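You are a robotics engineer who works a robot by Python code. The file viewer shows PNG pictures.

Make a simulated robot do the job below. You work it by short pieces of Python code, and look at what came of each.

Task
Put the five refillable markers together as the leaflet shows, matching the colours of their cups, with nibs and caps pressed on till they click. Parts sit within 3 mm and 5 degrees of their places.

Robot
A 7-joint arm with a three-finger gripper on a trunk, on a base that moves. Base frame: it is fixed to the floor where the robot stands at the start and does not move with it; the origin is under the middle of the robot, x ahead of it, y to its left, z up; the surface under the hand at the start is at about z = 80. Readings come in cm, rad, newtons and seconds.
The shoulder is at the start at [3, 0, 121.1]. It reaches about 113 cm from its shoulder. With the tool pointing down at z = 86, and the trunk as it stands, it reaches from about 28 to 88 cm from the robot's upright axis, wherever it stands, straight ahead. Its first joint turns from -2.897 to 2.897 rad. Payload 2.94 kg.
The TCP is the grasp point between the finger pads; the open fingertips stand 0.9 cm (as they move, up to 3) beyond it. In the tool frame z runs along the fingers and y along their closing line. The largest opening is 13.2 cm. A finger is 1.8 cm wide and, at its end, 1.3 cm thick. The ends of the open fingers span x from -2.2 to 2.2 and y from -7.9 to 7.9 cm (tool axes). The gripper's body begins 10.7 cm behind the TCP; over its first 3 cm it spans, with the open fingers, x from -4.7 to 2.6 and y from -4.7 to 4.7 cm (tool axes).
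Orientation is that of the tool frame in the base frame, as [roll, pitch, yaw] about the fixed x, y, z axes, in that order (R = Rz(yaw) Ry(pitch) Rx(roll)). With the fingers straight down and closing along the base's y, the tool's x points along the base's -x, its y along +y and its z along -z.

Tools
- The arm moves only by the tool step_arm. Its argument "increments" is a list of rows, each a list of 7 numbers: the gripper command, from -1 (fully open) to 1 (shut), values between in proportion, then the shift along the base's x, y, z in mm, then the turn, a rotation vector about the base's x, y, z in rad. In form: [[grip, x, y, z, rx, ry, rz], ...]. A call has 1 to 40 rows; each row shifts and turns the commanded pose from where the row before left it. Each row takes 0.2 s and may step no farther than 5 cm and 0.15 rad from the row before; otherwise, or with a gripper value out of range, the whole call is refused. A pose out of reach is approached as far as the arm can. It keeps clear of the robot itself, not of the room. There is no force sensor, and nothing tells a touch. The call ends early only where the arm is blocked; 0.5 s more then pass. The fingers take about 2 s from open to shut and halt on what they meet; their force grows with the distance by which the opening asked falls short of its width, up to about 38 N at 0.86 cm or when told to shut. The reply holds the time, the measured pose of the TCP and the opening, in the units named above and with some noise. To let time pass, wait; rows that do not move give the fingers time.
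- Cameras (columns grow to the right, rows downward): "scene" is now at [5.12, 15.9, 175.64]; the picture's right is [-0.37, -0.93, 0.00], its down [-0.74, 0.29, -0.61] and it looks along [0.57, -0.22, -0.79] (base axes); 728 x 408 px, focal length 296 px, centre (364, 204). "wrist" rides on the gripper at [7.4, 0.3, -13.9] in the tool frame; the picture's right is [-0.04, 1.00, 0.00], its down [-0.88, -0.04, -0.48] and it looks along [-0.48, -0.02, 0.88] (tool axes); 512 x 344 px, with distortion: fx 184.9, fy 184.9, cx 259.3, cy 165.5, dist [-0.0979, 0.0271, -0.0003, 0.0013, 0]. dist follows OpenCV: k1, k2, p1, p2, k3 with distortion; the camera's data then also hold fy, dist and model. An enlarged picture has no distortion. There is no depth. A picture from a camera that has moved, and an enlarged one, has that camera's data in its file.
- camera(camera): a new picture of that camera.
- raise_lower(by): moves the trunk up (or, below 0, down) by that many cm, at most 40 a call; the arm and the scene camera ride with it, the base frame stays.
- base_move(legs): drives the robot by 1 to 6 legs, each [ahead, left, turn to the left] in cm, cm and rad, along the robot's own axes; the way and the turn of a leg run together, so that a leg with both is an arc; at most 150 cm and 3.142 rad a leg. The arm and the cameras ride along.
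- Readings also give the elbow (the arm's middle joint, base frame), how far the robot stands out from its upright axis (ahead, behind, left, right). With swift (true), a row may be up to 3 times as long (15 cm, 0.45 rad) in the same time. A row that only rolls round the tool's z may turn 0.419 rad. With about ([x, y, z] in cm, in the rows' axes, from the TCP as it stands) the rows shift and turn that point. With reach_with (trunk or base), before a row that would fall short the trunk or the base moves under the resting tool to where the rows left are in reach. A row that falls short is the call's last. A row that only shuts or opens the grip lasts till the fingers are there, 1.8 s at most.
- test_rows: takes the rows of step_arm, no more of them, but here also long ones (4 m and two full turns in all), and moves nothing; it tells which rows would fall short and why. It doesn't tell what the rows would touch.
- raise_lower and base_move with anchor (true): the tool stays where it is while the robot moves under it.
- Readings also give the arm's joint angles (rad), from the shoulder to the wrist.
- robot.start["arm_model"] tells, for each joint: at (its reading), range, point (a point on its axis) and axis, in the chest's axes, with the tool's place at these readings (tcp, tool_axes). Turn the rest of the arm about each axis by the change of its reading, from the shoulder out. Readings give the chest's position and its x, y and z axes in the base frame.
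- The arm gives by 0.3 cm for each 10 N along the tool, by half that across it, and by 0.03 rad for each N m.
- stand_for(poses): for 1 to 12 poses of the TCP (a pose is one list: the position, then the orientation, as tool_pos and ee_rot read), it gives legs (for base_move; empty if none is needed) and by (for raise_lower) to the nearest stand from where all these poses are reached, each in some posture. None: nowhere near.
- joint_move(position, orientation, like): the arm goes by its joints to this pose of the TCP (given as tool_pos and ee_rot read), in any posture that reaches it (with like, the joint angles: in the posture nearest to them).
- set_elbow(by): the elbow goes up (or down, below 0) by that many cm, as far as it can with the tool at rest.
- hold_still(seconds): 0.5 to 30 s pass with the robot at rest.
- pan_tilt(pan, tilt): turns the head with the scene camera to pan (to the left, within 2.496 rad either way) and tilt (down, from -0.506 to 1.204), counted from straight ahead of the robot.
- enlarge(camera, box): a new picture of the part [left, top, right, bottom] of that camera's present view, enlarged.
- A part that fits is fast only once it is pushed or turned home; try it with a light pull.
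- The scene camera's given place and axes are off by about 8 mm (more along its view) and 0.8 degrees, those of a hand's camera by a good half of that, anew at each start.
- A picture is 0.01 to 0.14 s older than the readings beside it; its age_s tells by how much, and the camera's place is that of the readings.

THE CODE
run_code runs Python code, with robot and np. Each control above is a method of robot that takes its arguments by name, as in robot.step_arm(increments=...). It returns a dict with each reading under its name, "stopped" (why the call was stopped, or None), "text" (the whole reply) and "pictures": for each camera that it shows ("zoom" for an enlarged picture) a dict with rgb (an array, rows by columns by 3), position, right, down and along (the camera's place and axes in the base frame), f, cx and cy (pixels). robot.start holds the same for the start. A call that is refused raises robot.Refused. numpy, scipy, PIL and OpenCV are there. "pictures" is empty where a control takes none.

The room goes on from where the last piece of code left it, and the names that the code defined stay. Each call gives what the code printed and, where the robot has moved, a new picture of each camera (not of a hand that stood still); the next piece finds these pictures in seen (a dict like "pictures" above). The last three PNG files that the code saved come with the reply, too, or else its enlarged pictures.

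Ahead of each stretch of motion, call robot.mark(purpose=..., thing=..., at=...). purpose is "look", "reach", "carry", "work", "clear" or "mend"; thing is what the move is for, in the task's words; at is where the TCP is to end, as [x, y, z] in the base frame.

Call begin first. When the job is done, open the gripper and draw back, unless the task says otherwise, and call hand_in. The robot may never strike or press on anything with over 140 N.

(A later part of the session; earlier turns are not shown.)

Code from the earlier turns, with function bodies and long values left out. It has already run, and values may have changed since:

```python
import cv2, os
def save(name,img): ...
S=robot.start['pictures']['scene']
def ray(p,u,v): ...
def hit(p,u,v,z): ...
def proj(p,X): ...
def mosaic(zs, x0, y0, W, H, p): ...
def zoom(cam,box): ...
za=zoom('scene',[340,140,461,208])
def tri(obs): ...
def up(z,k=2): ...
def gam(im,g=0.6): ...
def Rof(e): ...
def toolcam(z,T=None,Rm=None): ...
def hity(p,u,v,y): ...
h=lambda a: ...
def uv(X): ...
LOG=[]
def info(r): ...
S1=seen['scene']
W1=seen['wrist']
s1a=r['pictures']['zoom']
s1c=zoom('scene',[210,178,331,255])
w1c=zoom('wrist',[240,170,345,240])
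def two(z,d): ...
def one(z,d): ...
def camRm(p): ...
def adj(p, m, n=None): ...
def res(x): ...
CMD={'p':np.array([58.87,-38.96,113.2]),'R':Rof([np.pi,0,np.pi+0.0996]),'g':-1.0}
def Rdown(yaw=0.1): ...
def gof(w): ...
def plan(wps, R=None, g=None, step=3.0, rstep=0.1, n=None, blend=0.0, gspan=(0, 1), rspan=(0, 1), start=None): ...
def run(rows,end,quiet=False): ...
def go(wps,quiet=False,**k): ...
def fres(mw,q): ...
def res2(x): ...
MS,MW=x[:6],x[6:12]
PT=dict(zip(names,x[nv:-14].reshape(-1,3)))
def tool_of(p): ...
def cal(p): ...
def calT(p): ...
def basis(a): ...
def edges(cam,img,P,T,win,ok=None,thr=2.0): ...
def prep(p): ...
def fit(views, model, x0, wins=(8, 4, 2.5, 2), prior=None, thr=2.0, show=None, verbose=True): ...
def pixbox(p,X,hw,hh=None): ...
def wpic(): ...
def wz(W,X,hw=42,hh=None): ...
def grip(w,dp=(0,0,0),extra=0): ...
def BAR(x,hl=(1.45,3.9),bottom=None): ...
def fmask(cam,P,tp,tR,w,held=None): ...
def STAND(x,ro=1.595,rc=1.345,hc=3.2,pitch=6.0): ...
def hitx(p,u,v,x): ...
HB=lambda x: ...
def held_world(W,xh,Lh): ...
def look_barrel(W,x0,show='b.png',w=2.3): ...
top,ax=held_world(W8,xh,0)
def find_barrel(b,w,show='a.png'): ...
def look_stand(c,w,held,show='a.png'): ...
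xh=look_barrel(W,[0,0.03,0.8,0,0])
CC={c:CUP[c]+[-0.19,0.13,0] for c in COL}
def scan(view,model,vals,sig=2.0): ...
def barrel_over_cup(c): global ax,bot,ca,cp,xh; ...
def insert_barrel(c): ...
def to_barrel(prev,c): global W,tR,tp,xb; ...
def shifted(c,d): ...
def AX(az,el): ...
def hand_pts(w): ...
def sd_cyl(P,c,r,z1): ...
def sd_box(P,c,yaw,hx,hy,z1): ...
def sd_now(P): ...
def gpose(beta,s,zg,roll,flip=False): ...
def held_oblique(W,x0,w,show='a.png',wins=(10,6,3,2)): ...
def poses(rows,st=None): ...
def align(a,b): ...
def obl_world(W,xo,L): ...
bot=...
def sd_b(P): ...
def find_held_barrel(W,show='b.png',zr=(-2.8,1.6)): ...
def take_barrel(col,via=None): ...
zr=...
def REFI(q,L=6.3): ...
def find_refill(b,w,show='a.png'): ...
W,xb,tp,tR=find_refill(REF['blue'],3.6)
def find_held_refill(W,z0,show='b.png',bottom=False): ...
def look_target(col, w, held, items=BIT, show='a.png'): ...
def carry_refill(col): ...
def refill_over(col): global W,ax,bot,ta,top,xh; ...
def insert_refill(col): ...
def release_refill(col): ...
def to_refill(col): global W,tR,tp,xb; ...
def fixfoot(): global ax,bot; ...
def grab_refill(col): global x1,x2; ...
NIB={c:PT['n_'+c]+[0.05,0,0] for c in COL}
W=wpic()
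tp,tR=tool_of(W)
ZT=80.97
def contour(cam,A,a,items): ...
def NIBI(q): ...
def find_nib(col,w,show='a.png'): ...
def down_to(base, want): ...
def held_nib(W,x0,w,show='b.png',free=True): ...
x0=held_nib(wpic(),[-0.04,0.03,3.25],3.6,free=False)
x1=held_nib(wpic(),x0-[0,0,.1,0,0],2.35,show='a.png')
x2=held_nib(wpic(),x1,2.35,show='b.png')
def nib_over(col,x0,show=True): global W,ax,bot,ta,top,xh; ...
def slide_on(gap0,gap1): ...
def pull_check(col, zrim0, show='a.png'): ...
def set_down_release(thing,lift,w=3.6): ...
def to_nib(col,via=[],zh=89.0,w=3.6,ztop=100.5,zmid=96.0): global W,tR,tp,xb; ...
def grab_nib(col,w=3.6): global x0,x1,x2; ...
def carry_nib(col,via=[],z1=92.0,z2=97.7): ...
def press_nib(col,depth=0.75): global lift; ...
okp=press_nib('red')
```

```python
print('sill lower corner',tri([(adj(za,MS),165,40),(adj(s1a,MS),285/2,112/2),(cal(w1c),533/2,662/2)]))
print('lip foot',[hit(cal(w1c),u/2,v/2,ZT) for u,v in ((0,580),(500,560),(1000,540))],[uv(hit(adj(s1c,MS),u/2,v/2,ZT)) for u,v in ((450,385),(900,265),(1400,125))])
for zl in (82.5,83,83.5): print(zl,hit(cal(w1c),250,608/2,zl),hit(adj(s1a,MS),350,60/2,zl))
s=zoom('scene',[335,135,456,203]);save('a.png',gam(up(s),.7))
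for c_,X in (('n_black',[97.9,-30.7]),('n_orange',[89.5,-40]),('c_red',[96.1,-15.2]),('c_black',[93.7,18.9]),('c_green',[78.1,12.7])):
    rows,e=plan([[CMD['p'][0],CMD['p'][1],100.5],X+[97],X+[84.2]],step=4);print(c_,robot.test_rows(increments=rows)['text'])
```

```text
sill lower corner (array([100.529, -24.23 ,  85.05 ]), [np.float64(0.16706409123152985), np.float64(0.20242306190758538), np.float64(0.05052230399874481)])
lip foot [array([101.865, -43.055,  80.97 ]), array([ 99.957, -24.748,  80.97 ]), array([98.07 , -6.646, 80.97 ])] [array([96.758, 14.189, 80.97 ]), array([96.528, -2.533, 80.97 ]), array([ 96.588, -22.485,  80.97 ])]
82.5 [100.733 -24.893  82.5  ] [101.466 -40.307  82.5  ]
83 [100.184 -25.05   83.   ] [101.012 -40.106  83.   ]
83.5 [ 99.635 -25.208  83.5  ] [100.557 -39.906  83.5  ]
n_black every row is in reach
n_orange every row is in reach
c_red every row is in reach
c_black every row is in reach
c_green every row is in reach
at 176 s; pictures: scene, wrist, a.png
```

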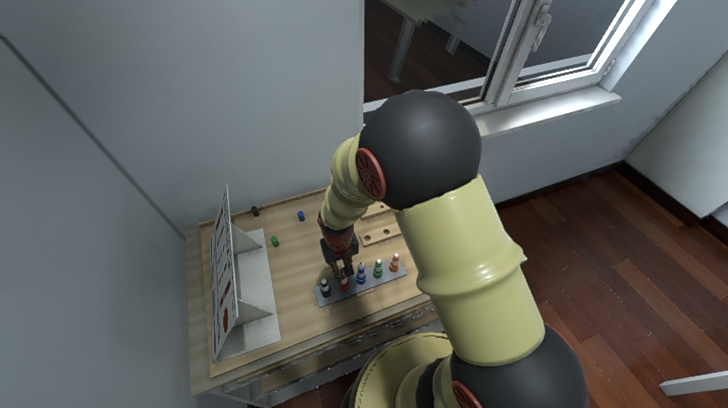

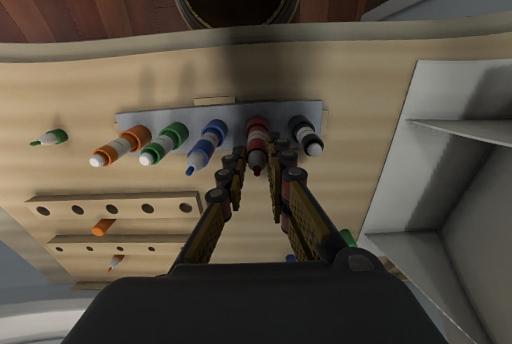

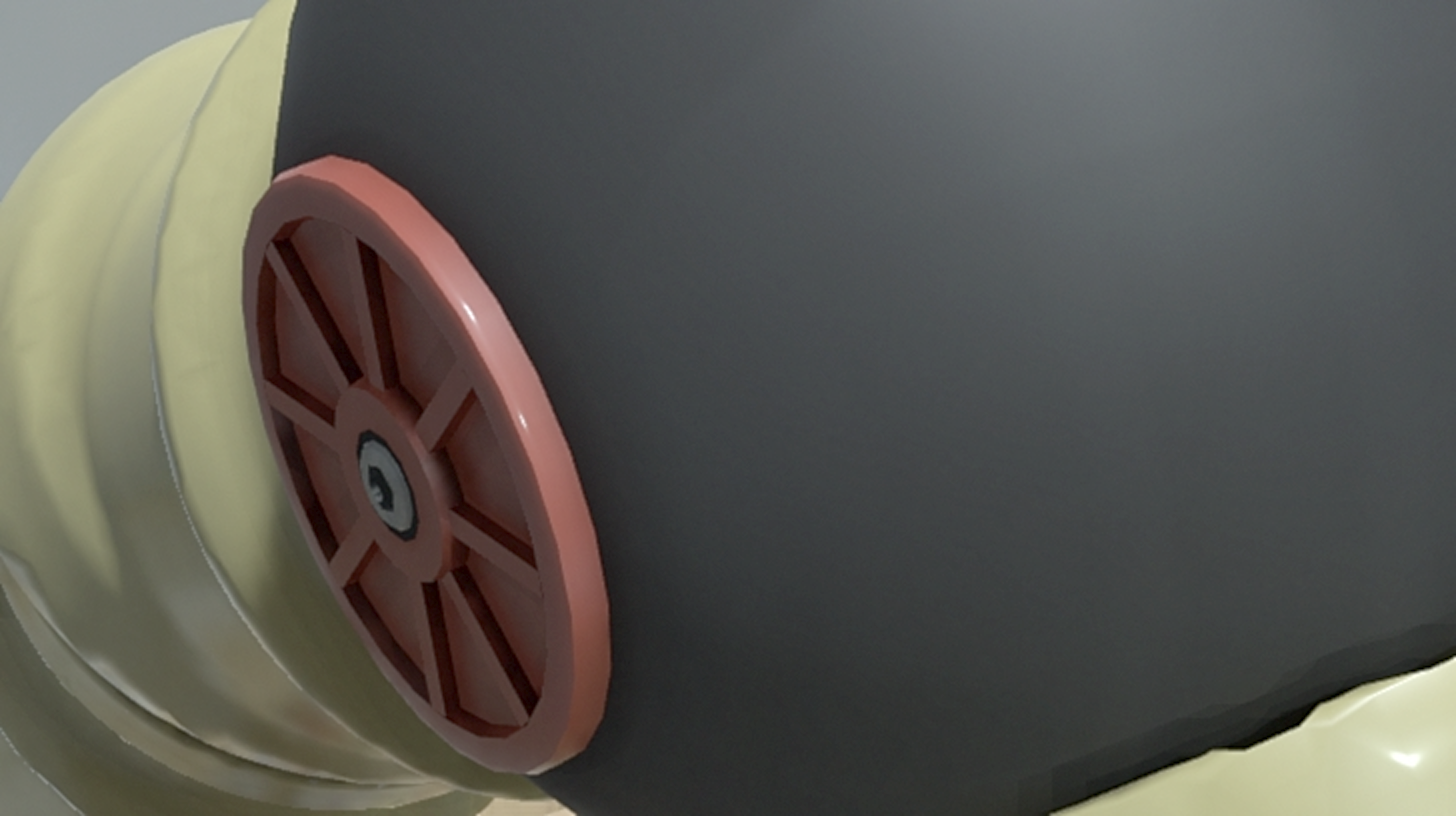

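```python
c_=adj(s1a,MS)
print('sill left edge',[hit(c_,u/2,v/2,85.05) for u,v in ((285,112),(222,8))])
Wr=zr  # wrist view from above the blue refill
for nm,P_ in (('S1',S1),('S0',S)):
    c_=adj(P_,MS);im=P_['rgb'].copy()
    im=cv2.resize(im,None,fx=4,fy=4,interpolation=cv2.INTER_CUBIC)
    for X,colr in [([100.53,-24.23,85.05],(255,0,0)),([100.53,-24.23,88],(255,0,0))]+[([100.53+k*.994,-24.23+k*.107,z],(0,255,255)) for k in (4,6,8,10,12) for z in (85,88)]:
        u,v=proj(c_,X)[0]*4;cv2.circle(im,(int(u),int(v)),2,colr,-1)
    u,v=(proj(c_,[104,-30,90])[0]*4).astype(int)
    save(nm+'.png',gam(im[max(0,v-300):v+150,u-250:u+450],.8))
save('w.png',gam(cv2.resize(W1['rgb'][190:344,150:400],None,fx=4,fy=4,interpolation=cv2.INTER_CUBIC),.8))
```

```text
sill left edge [array([100.487, -24.428,  85.05 ]), array([106.026, -23.548,  85.05 ])]
at 176 s; pictures: S1.png, S0.png, w.png
```

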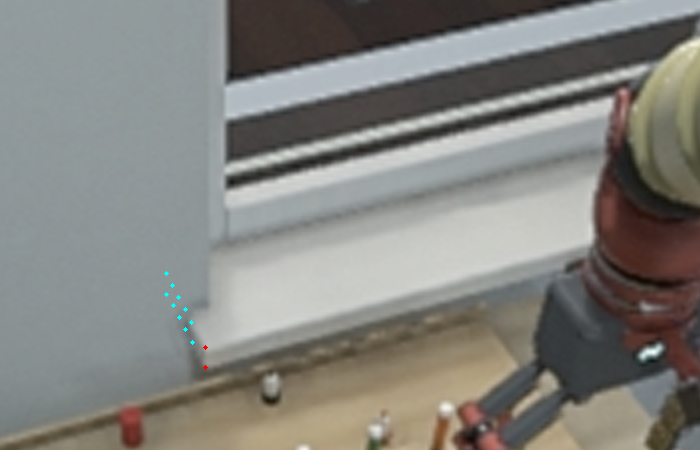

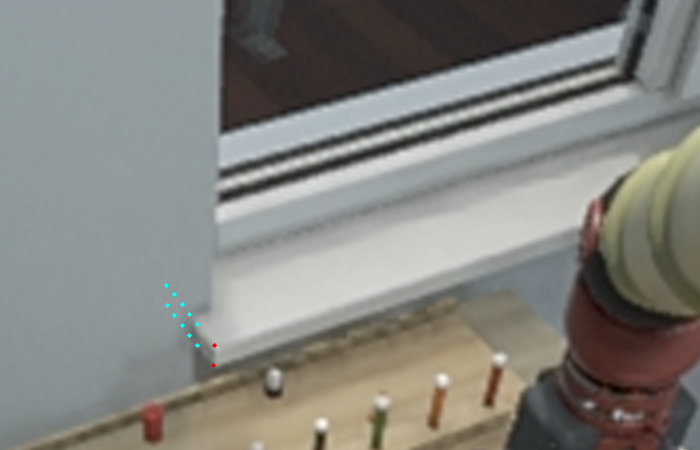

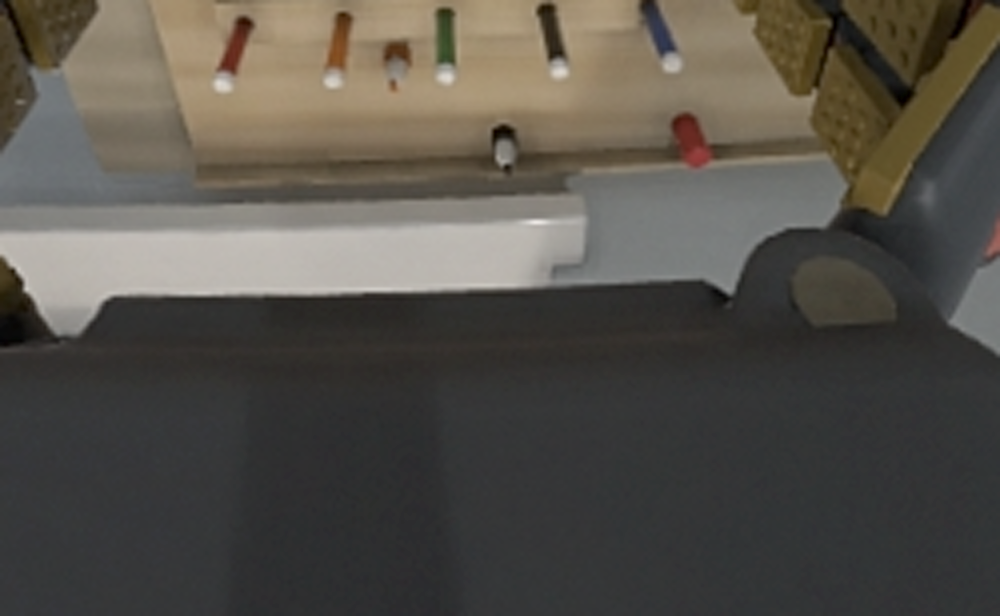

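```python
set_down_release('red nib',0.62)
def to_nib(col,via=[],zh=89.0,w=3.6,ztop=100.5,zmid=96.0,dx=0):
    global W,xb,tp,tR
    b=NIB[col]+[-.12+dx,.15,0];p=CMD['p'].copy()
    robot.mark(purpose='reach',thing=col+' nib',at=[b[0],b[1],84.2])
    go([[p[0],p[1],ztop]]+via+[[b[0],b[1],zmid],[b[0],b[1],zh]],blend=2.2,step=3.5,g=gof(w),gspan=(0,.4))
    W,xb,tp,tR=find_nib(col,w)
to_nib('black',zmid=95,dx=-0.2)
zl=wz(W,[99.5,-30.8,83],75,50);save('b.png',gam(up(zl),.7));print(LOG[-1]['text'])
```

```text
t 176.7 cmd [55.577 -7.464 94.125] err [ 0.063 -0.036 -0.075] rot [0.001 0.001 0.002] open 2.05 stopped None
t 177.9 cmd [55.577 -7.464 94.125] err [ 0.053 -0.086 -0.075] rot [-0.001  0.003  0.002] open 3.59 stopped None
t 183.5 cmd [ 97.632 -30.631  89.   ] err [ 0.098 -0.119 -0.19 ] rot [0.001 0.003 0.002] open 3.59 stopped None
fit [ 98.039 -30.713  80.957] n 145 med 0.14 inl 0.98
in tool [-0.434  0.027  7.878]
time: 183.5
tool_pos: [97.73, -30.75, 88.81]
ee_rot: [3.14, -0.003, -3.037]
opening: 3.59
joint angles: [0.253, 1.122, 0.223, 0.714, 0.002, 1.079, -0.258]
elbow: [59.07, -25.05, 131.98]
joints allow a turn about the tool's z of: [3.142, -2.618]
trunk travel left (down, up): [-27.5, 26.5]
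robot x, y, heading: [13.54, -18.84, 0.099]
stands out: [88.2, 29.6, 27.3, 27.1]
chest position: [14.61, -18.86, 121.38]
chest axes: [[0.9951, 0.0991, -0.0072], [-0.0991, 0.9951, 0.0008], [0.0072, 0.0, 1.0]]
head pan, tilt: [-0.375, 0.909]
at 184 s; pictures: scene, wrist, a.png, b.png
```

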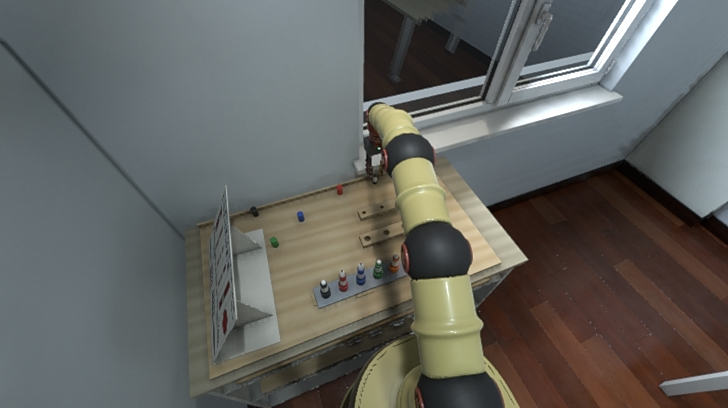

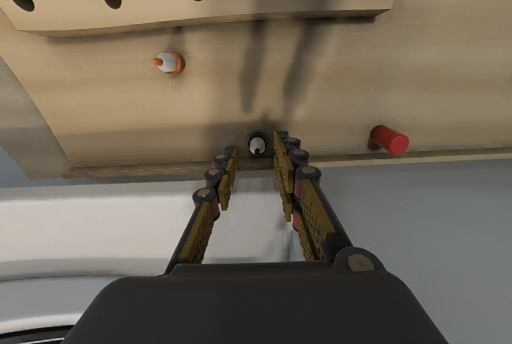

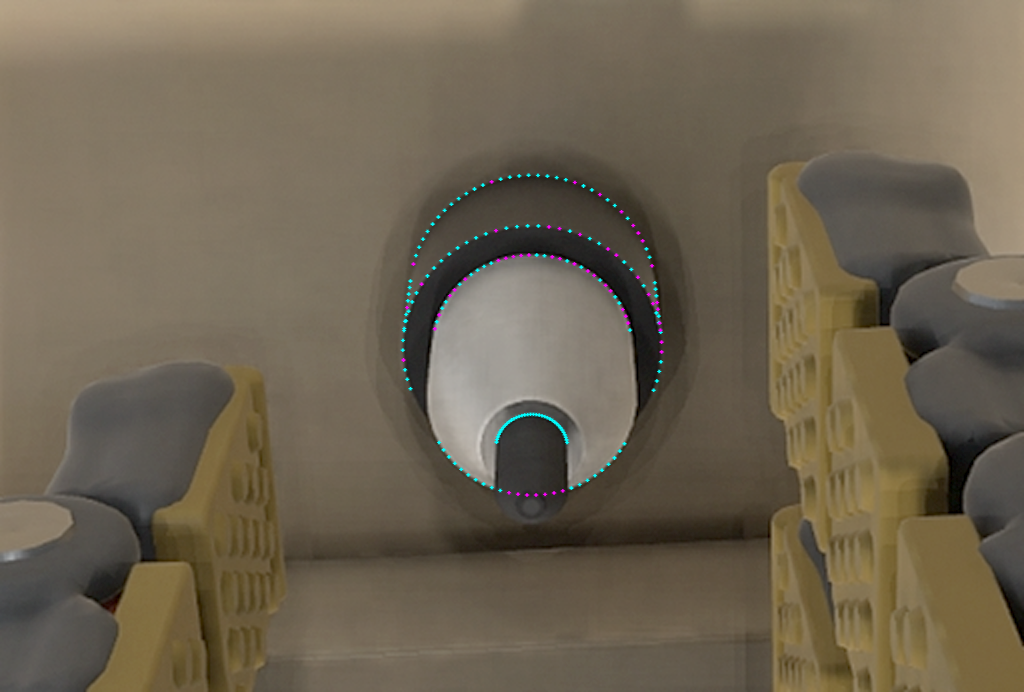

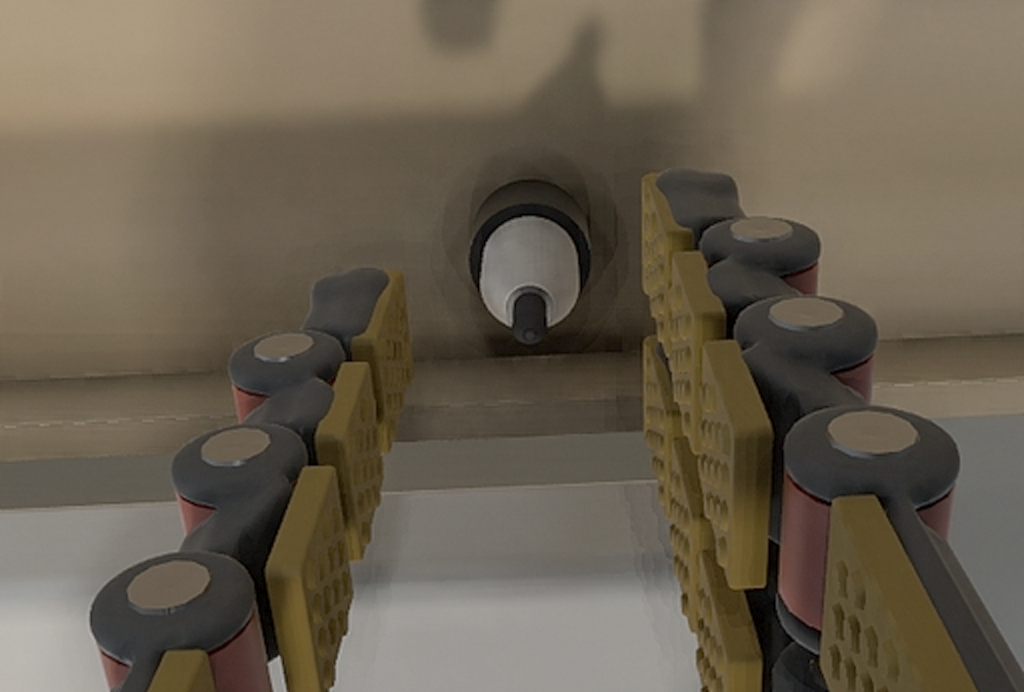

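```python
U_=np.array([np.cos(.105),np.sin(.105),0])
cl=cal(zl);f=hit(cl,530/2,354/2,xb[2]);gapl=(f-xb)@U_
def hitplane(p,u,v,X,n):
    d=ray(p,u,v);o=np.array(p['position']);return o+d*((X-o)@n)/(d@n)
print('lip foot',f,'gap',gapl,'lip top',hitplane(cl,530/2,402/2,f,U_),'sill',(hit(cl,265,244,85.05)-xb)@U_)
LIP=f.copy()
zc_=wz(W,PT['c_red']-[0,0,2],42,28);Wc_=W
assert gapl>2.45
def grab_nib(col,w=3.6):
    global x0,x1,x2
    down_to(xb,[-0.1,0.03,3.25])
    x0=held_nib(wpic(),[-0.1,0.03,3.25],w,free=False,show=None)
    e=np.array([-0.1,0.03,3.22])-x0[:3];assert np.linalg.norm(e)<0.45
    dp=-CMD['R']@e;dp[abs(dp)<0.06]=0
    r=grip(1.35,dp=dp)
    x1=held_nib(wpic(),np.r_[-0.1,0.04,3.22,0,0],2.35,show=None)
    assert 1.95<r['opening']<2.25 and 3.0<x1[2]<3.5
    c=CC[col]+[0.02,0,0]
    robot.mark(purpose='carry',thing=col+' nib',at=[c[0],c[1],94.0])
    go([CMD['p']+[0,0,0.5]],n=2)
    x2=held_nib(wpic(),x1,2.35,show='c.png')
    assert np.linalg.norm(x2[:3]-x1[:3])<0.1
grab_nib('black');carry_nib('black',z1=93)
```

```text
lip foot [100.519 -30.584  80.957] gap 2.4802574421112316 lip top [100.519 -30.58   83.032] sill 3.096196864716529
t 184.8 cmd [ 97.951 -30.586  84.371] err [ 0.079 -0.154 -0.081] rot [0.001 0.003 0.002] open 3.59 stopped None
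fit [-0.128 -0.073  3.394  0.024  0.026] n 79 med 0.29 inl 0.9
t 186.0 cmd [ 97.951 -30.686  84.197] err [ 0.129 -0.094 -0.127] rot [-0.001  0.005  0.001] open 2.04 stopped None
fit [-0.086  0.043  3.127  0.004 -0.006] n 139 med 0.09 inl 0.98
t 186.9 cmd [ 97.951 -30.686  84.697] err [ 0.119 -0.164 -0.087] rot [0.001 0.005 0.001] open 2.04 stopped None
fit [-0.093  0.043  3.14   0.004 -0.006] n 144 med 0.09 inl 0.99
t 192.7 cmd [54.928 -1.439 96.1  ] err [-0.108 -0.161 -0.2  ] rot [0.001 0.005 0.001] open 2.04 stopped None
fit [ 56.381 -13.582  85.448  -0.      0.002   0.108] n 815 med 0.11 inl 0.98
fit [-0.032 -0.003  0.004  0.002] n 96 med 0.08 inl 0.98
fit [-0.104  0.043  3.176  0.002 -0.006] n 131 med 0.07 inl 0.97
nib base - rim [-0.027 -0.133  2.114] tilt [-0.002 -0.009 -0.   ]
at 193 s; pictures: scene, wrist, c.png, a.png, b.png
```

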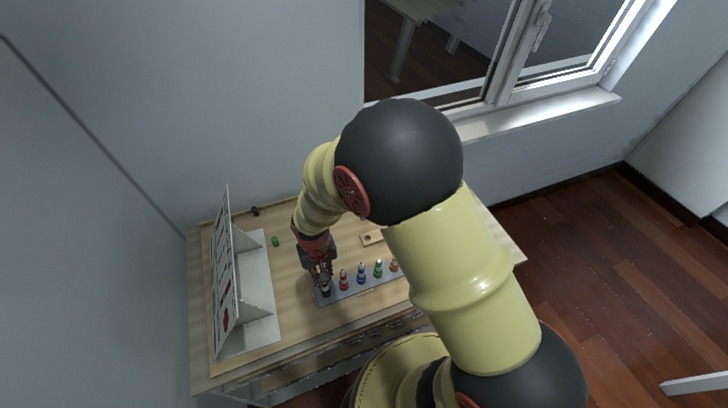

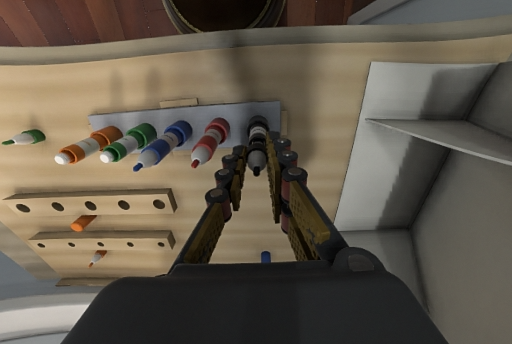

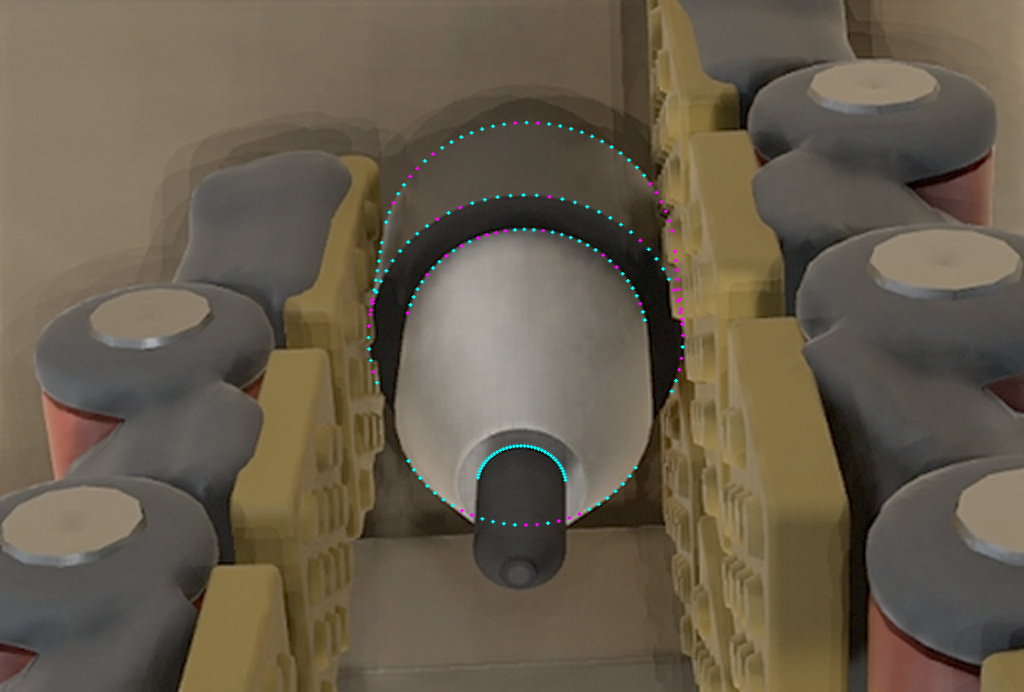

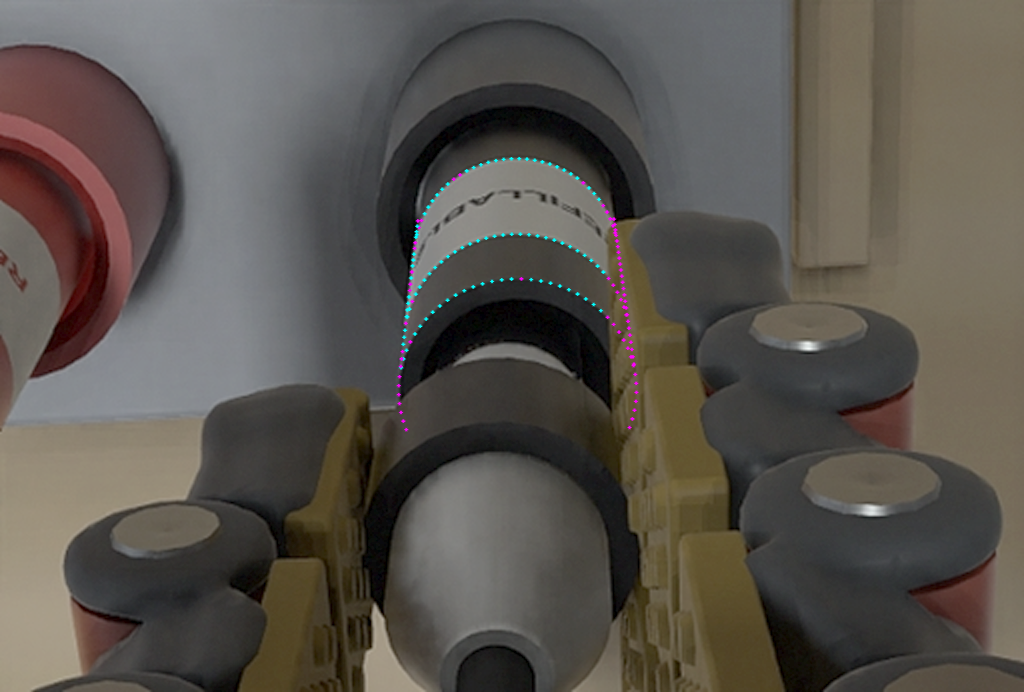

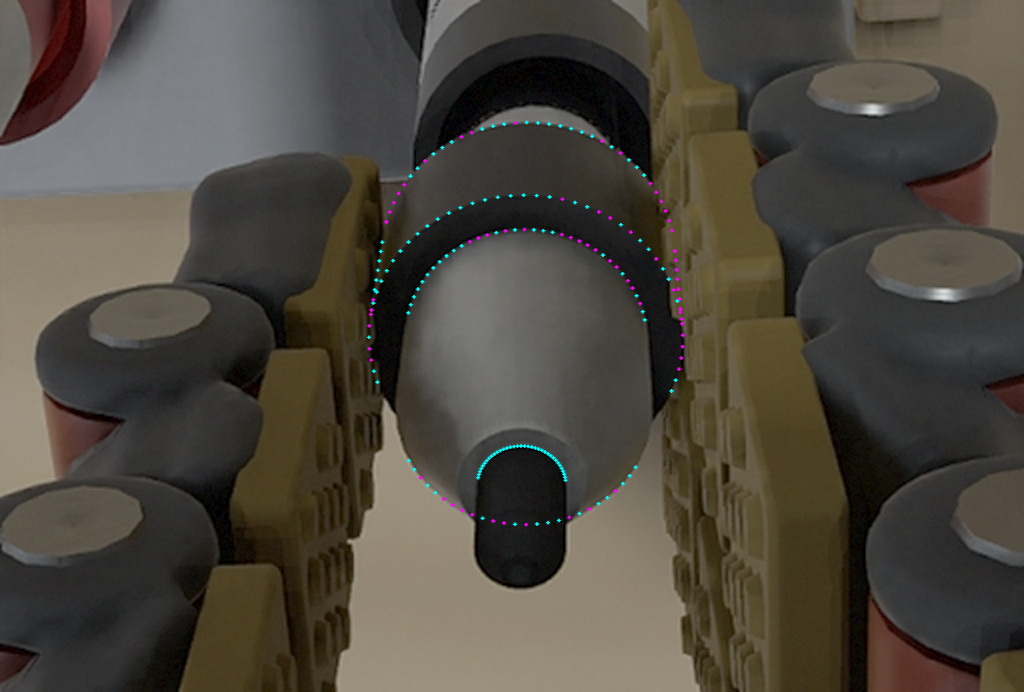

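```python
okp=press_nib('black');print(okp)
```

```text
t 194.0 cmd [54.956 -1.305 94.436] err [ 0.064 -0.075 -0.276] rot [-0.001  0.006  0.001] open 2.04 stopped None
fit [ 56.24  -13.38   85.377  -0.      0.003   0.108] n 782 med 0.11 inl 0.98
fit [-0.027 -0.007  0.004  0.002] n 101 med 0.12 inl 0.98
fit [-0.101  0.044  3.178  0.    -0.006] n 141 med 0.09 inl 0.98
nib base - rim [0.1   0.048 0.427] tilt [ 0.    -0.008 -0.   ]
t 195.5 cmd [54.856 -1.353 93.259] err [ 0.234 -0.027  0.441] rot [-0.003  0.004  0.003] open 2.04 stopped None
fit [ 56.407 -13.522  85.407   0.      0.002   0.107] n 748 med 0.11 inl 0.99
fit [0.026 0.046 0.009 0.005] n 68 med 0.11 inl 0.96
fit [-0.088  0.045  3.181 -0.013 -0.   ] n 133 med 0.19 inl 0.98
nib base - rim [ 0.014  0.012 -0.075] tilt [ 0.004 -0.003 -0.   ]
t 196.7 cmd [54.856 -1.353 94.609] err [ 0.014 -0.167 -0.249] rot [-0.001  0.002  0.001] open 2.04 stopped None
fit [ 56.426 -13.513  85.381  -0.001   0.002   0.108] n 737 med 0.14 inl 0.98
fit [ 0.032  3.135 -0.009  0.002] n 94 med 0.21 inl 0.88
hand raised by 0.60; barrel left behind by -0.05
True
at 197 s; pictures: scene, wrist, a.png, b.png, c.png
```

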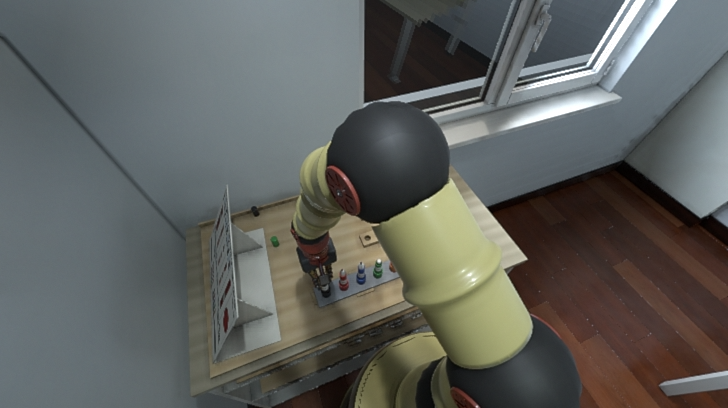

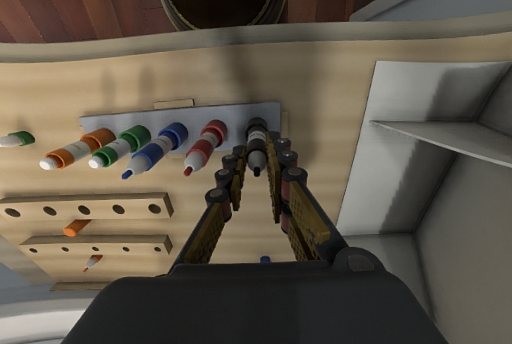

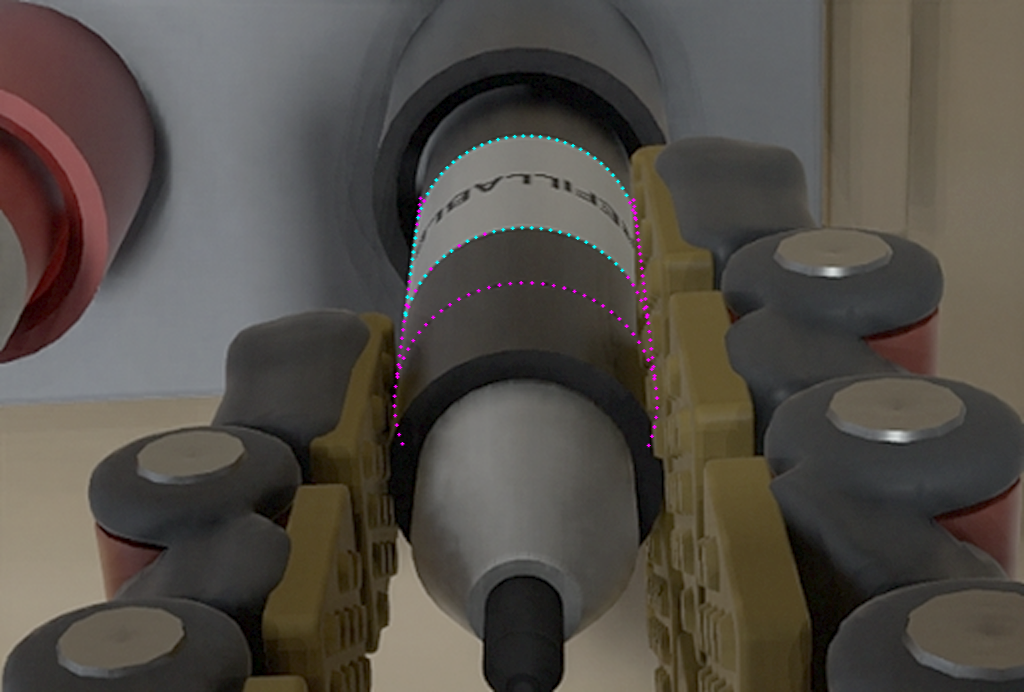

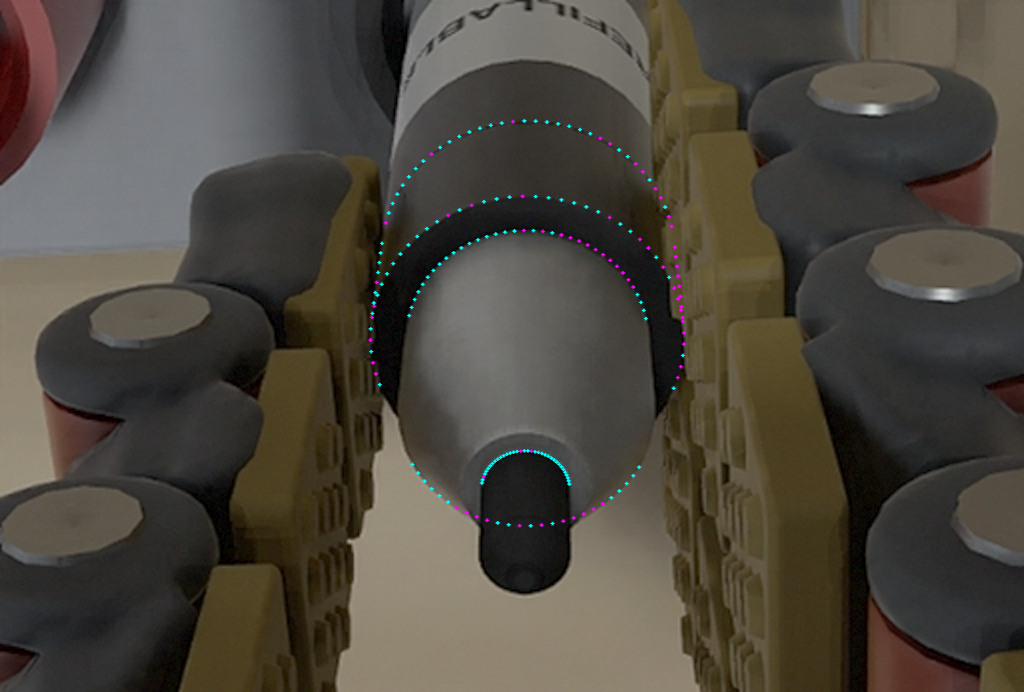

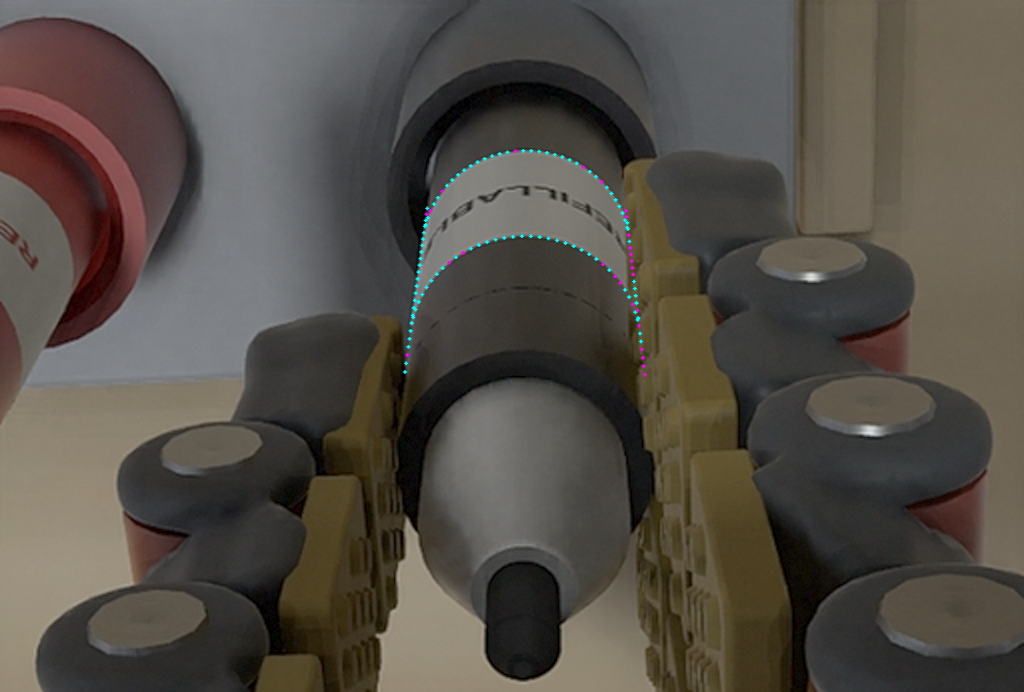

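```python
set_down_release('black nib',0.63)
to_nib('orange',zmid=95)
assert np.linalg.norm((xb-tp)[:2])<0.5
grab_nib('orange');carry_nib('orange',z1=92)
```

```text
t 197.8 cmd [54.856 -1.353 93.979] err [ 0.124 -0.157 -0.159] rot [-0.001  0.002  0.001] open 2.04 stopped None
t 198.8 cmd [54.856 -1.353 93.979] err [ 0.054 -0.187 -0.129] rot [-0.003  0.002  0.001] open 3.55 stopped None
t 204.5 cmd [ 89.416 -39.954  89.   ] err [ 0.114 -0.196 -0.11 ] rot [-0.001  0.002  0.001] open 3.55 stopped None
fit [ 89.63  -40.089  80.932] n 136 med 0.11 inl 0.99
in tool [-0.177 -0.01   7.846]
t 205.8 cmd [ 89.493 -39.984  84.404] err [ 0.177 -0.316 -0.234] rot [-0.001  0.004  0.001] open 3.55 stopped None
fit [-0.086  0.1    3.284 -0.     0.001] n 152 med 0.1 inl 0.98
t 207.5 cmd [ 89.493 -39.916  84.34 ] err [ 0.167 -0.144 -0.07 ] rot [ 0.003  0.006 -0.   ] open 2.03 stopped None
fit [-0.053  0.038  3.228  0.001  0.005] n 143 med 0.09 inl 0.97
t 208.4 cmd [ 89.493 -39.916  84.84 ] err [ 0.167 -0.124 -0.26 ] rot [ 0.003  0.006 -0.   ] open 2.03 stopped None
fit [-0.047  0.038  3.211  0.002  0.005] n 150 med 0.09 inl 0.97
t 212.9 cmd [ 57.492 -25.301  96.1  ] err [ 0.028 -0.119 -0.22 ] rot [ 0.002  0.006 -0.   ] open 2.03 stopped None
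fit [ 56.225 -13.513  85.443  -0.001   0.003   0.106] n 809 med 0.11 inl 0.98
fit [-0.046 -0.046  0.003  0.002] n 108 med 0.1 inl 0.99
fit [-0.055  0.038  3.235  0.001  0.005] n 131 med 0.07 inl 0.99
nib base - rim [-0.007 -0.055  1.929] tilt [-0.002  0.001  0.   ]
at 213 s; pictures: scene, wrist, c.png, a.png, b.png
```

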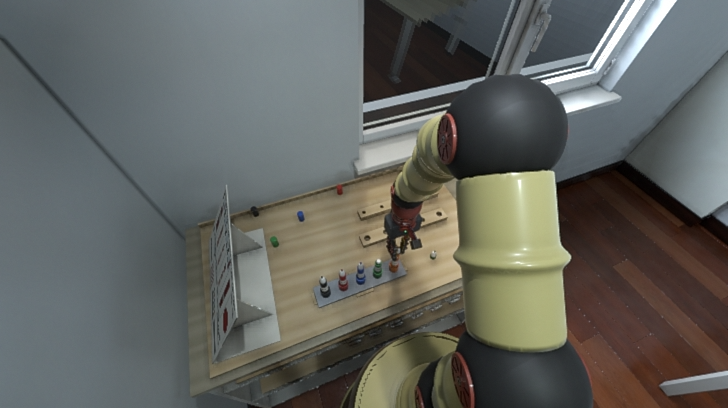

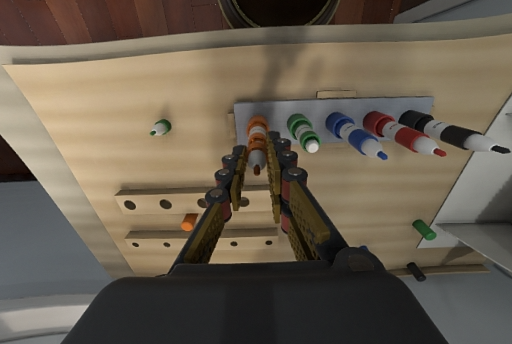

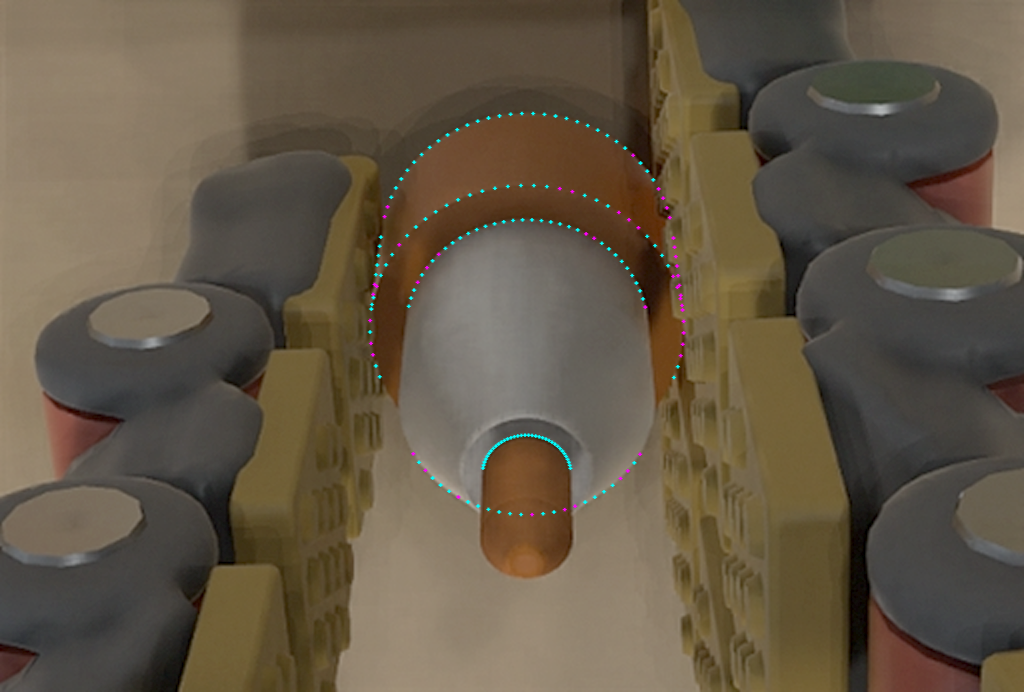

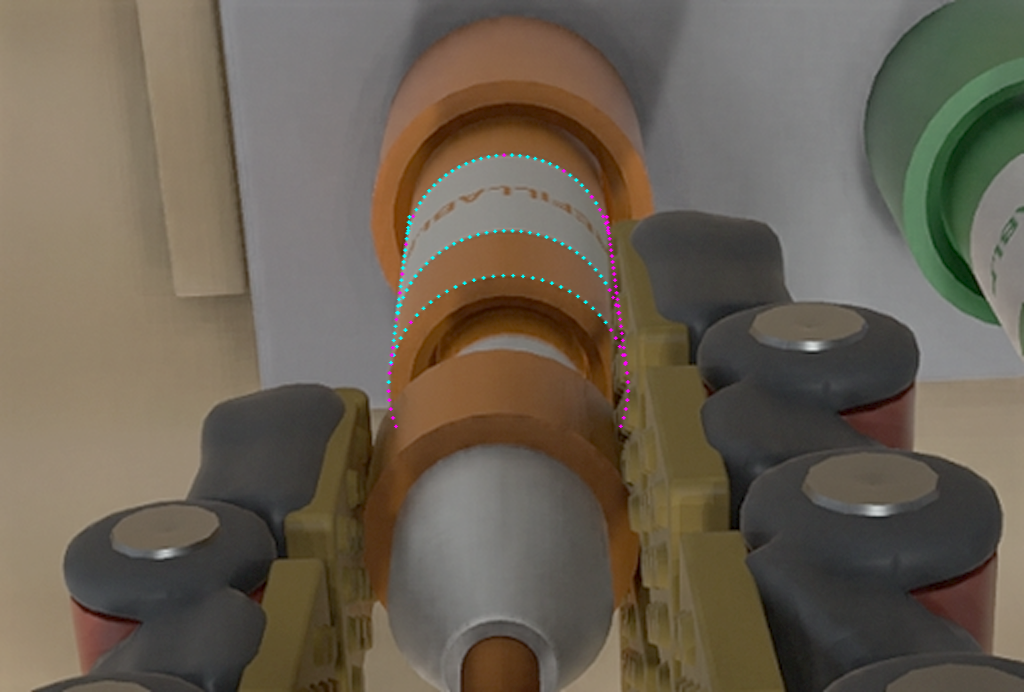

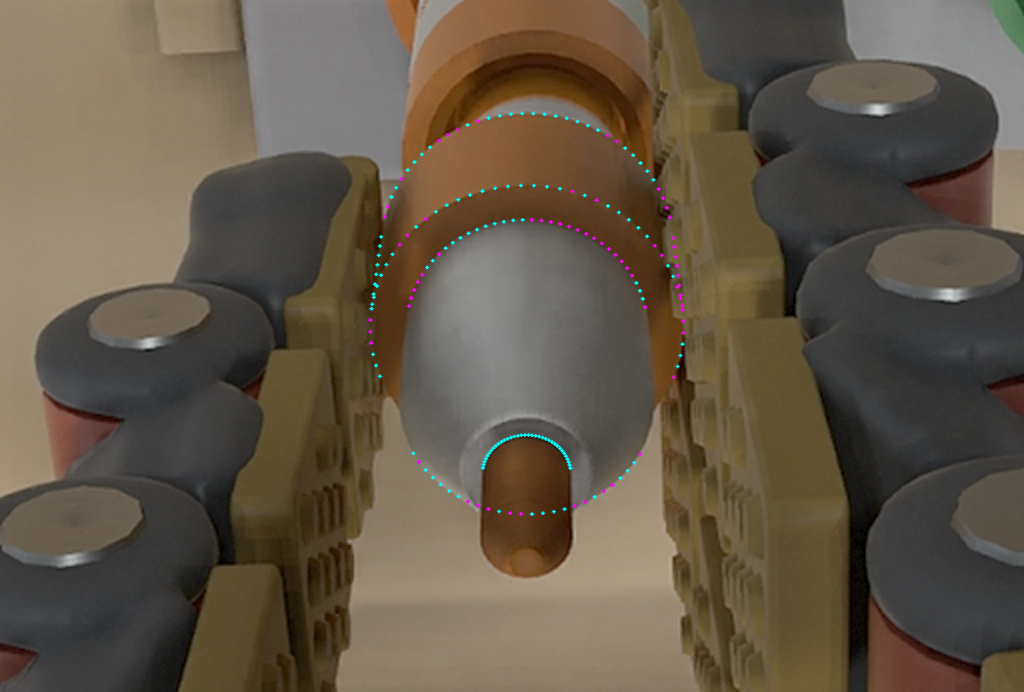

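```python
okp=press_nib('orange');print(okp)
```

```text
t 215.0 cmd [ 57.499 -25.246  94.621] err [ 0.111 -0.164 -0.161] rot [0.002 0.006 0.002] open 2.03 stopped None
fit [ 56.302 -13.531  85.458  -0.      0.002   0.107] n 720 med 0.11 inl 0.98
fit [-0.041 -0.049  0.004  0.002] n 99 med 0.11 inl 1.0
fit [-0.054  0.038  3.237  0.     0.005] n 143 med 0.08 inl 0.97
nib base - rim [0.001 0.004 0.581] tilt [-0.002  0.002  0.   ]
t 216.6 cmd [ 57.498 -25.25   93.29 ] err [ 0.172 -0.24   0.5  ] rot [ 0.002  0.004 -0.   ] open 2.03 stopped None
fit [ 56.242 -13.517  85.358  -0.      0.002   0.107] n 705 med 0.12 inl 0.98
fit [ 0.098 -0.043  0.018  0.002] n 76 med 0.09 inl 0.99
fit [-0.05   0.04   3.2   -0.008  0.004] n 119 med 0.13 inl 0.97
nib base - rim [ 0.014  0.008 -0.005] tilt [-0.009  0.001  0.   ]
t 217.9 cmd [ 57.498 -25.25   94.64 ] err [ 0.092 -0.16  -0.19 ] rot [ 0.002  0.002 -0.   ] open 2.03 stopped None
fit [ 56.408 -13.547  85.302  -0.002   0.004   0.106] n 736 med 0.1 inl 0.98
fit [ 0.037  3.225 -0.01   0.003] n 86 med 0.12 inl 0.99
hand raised by 0.62; barrel left behind by 0.03
True
at 218 s; pictures: scene, wrist, a.png, b.png, c.png
```

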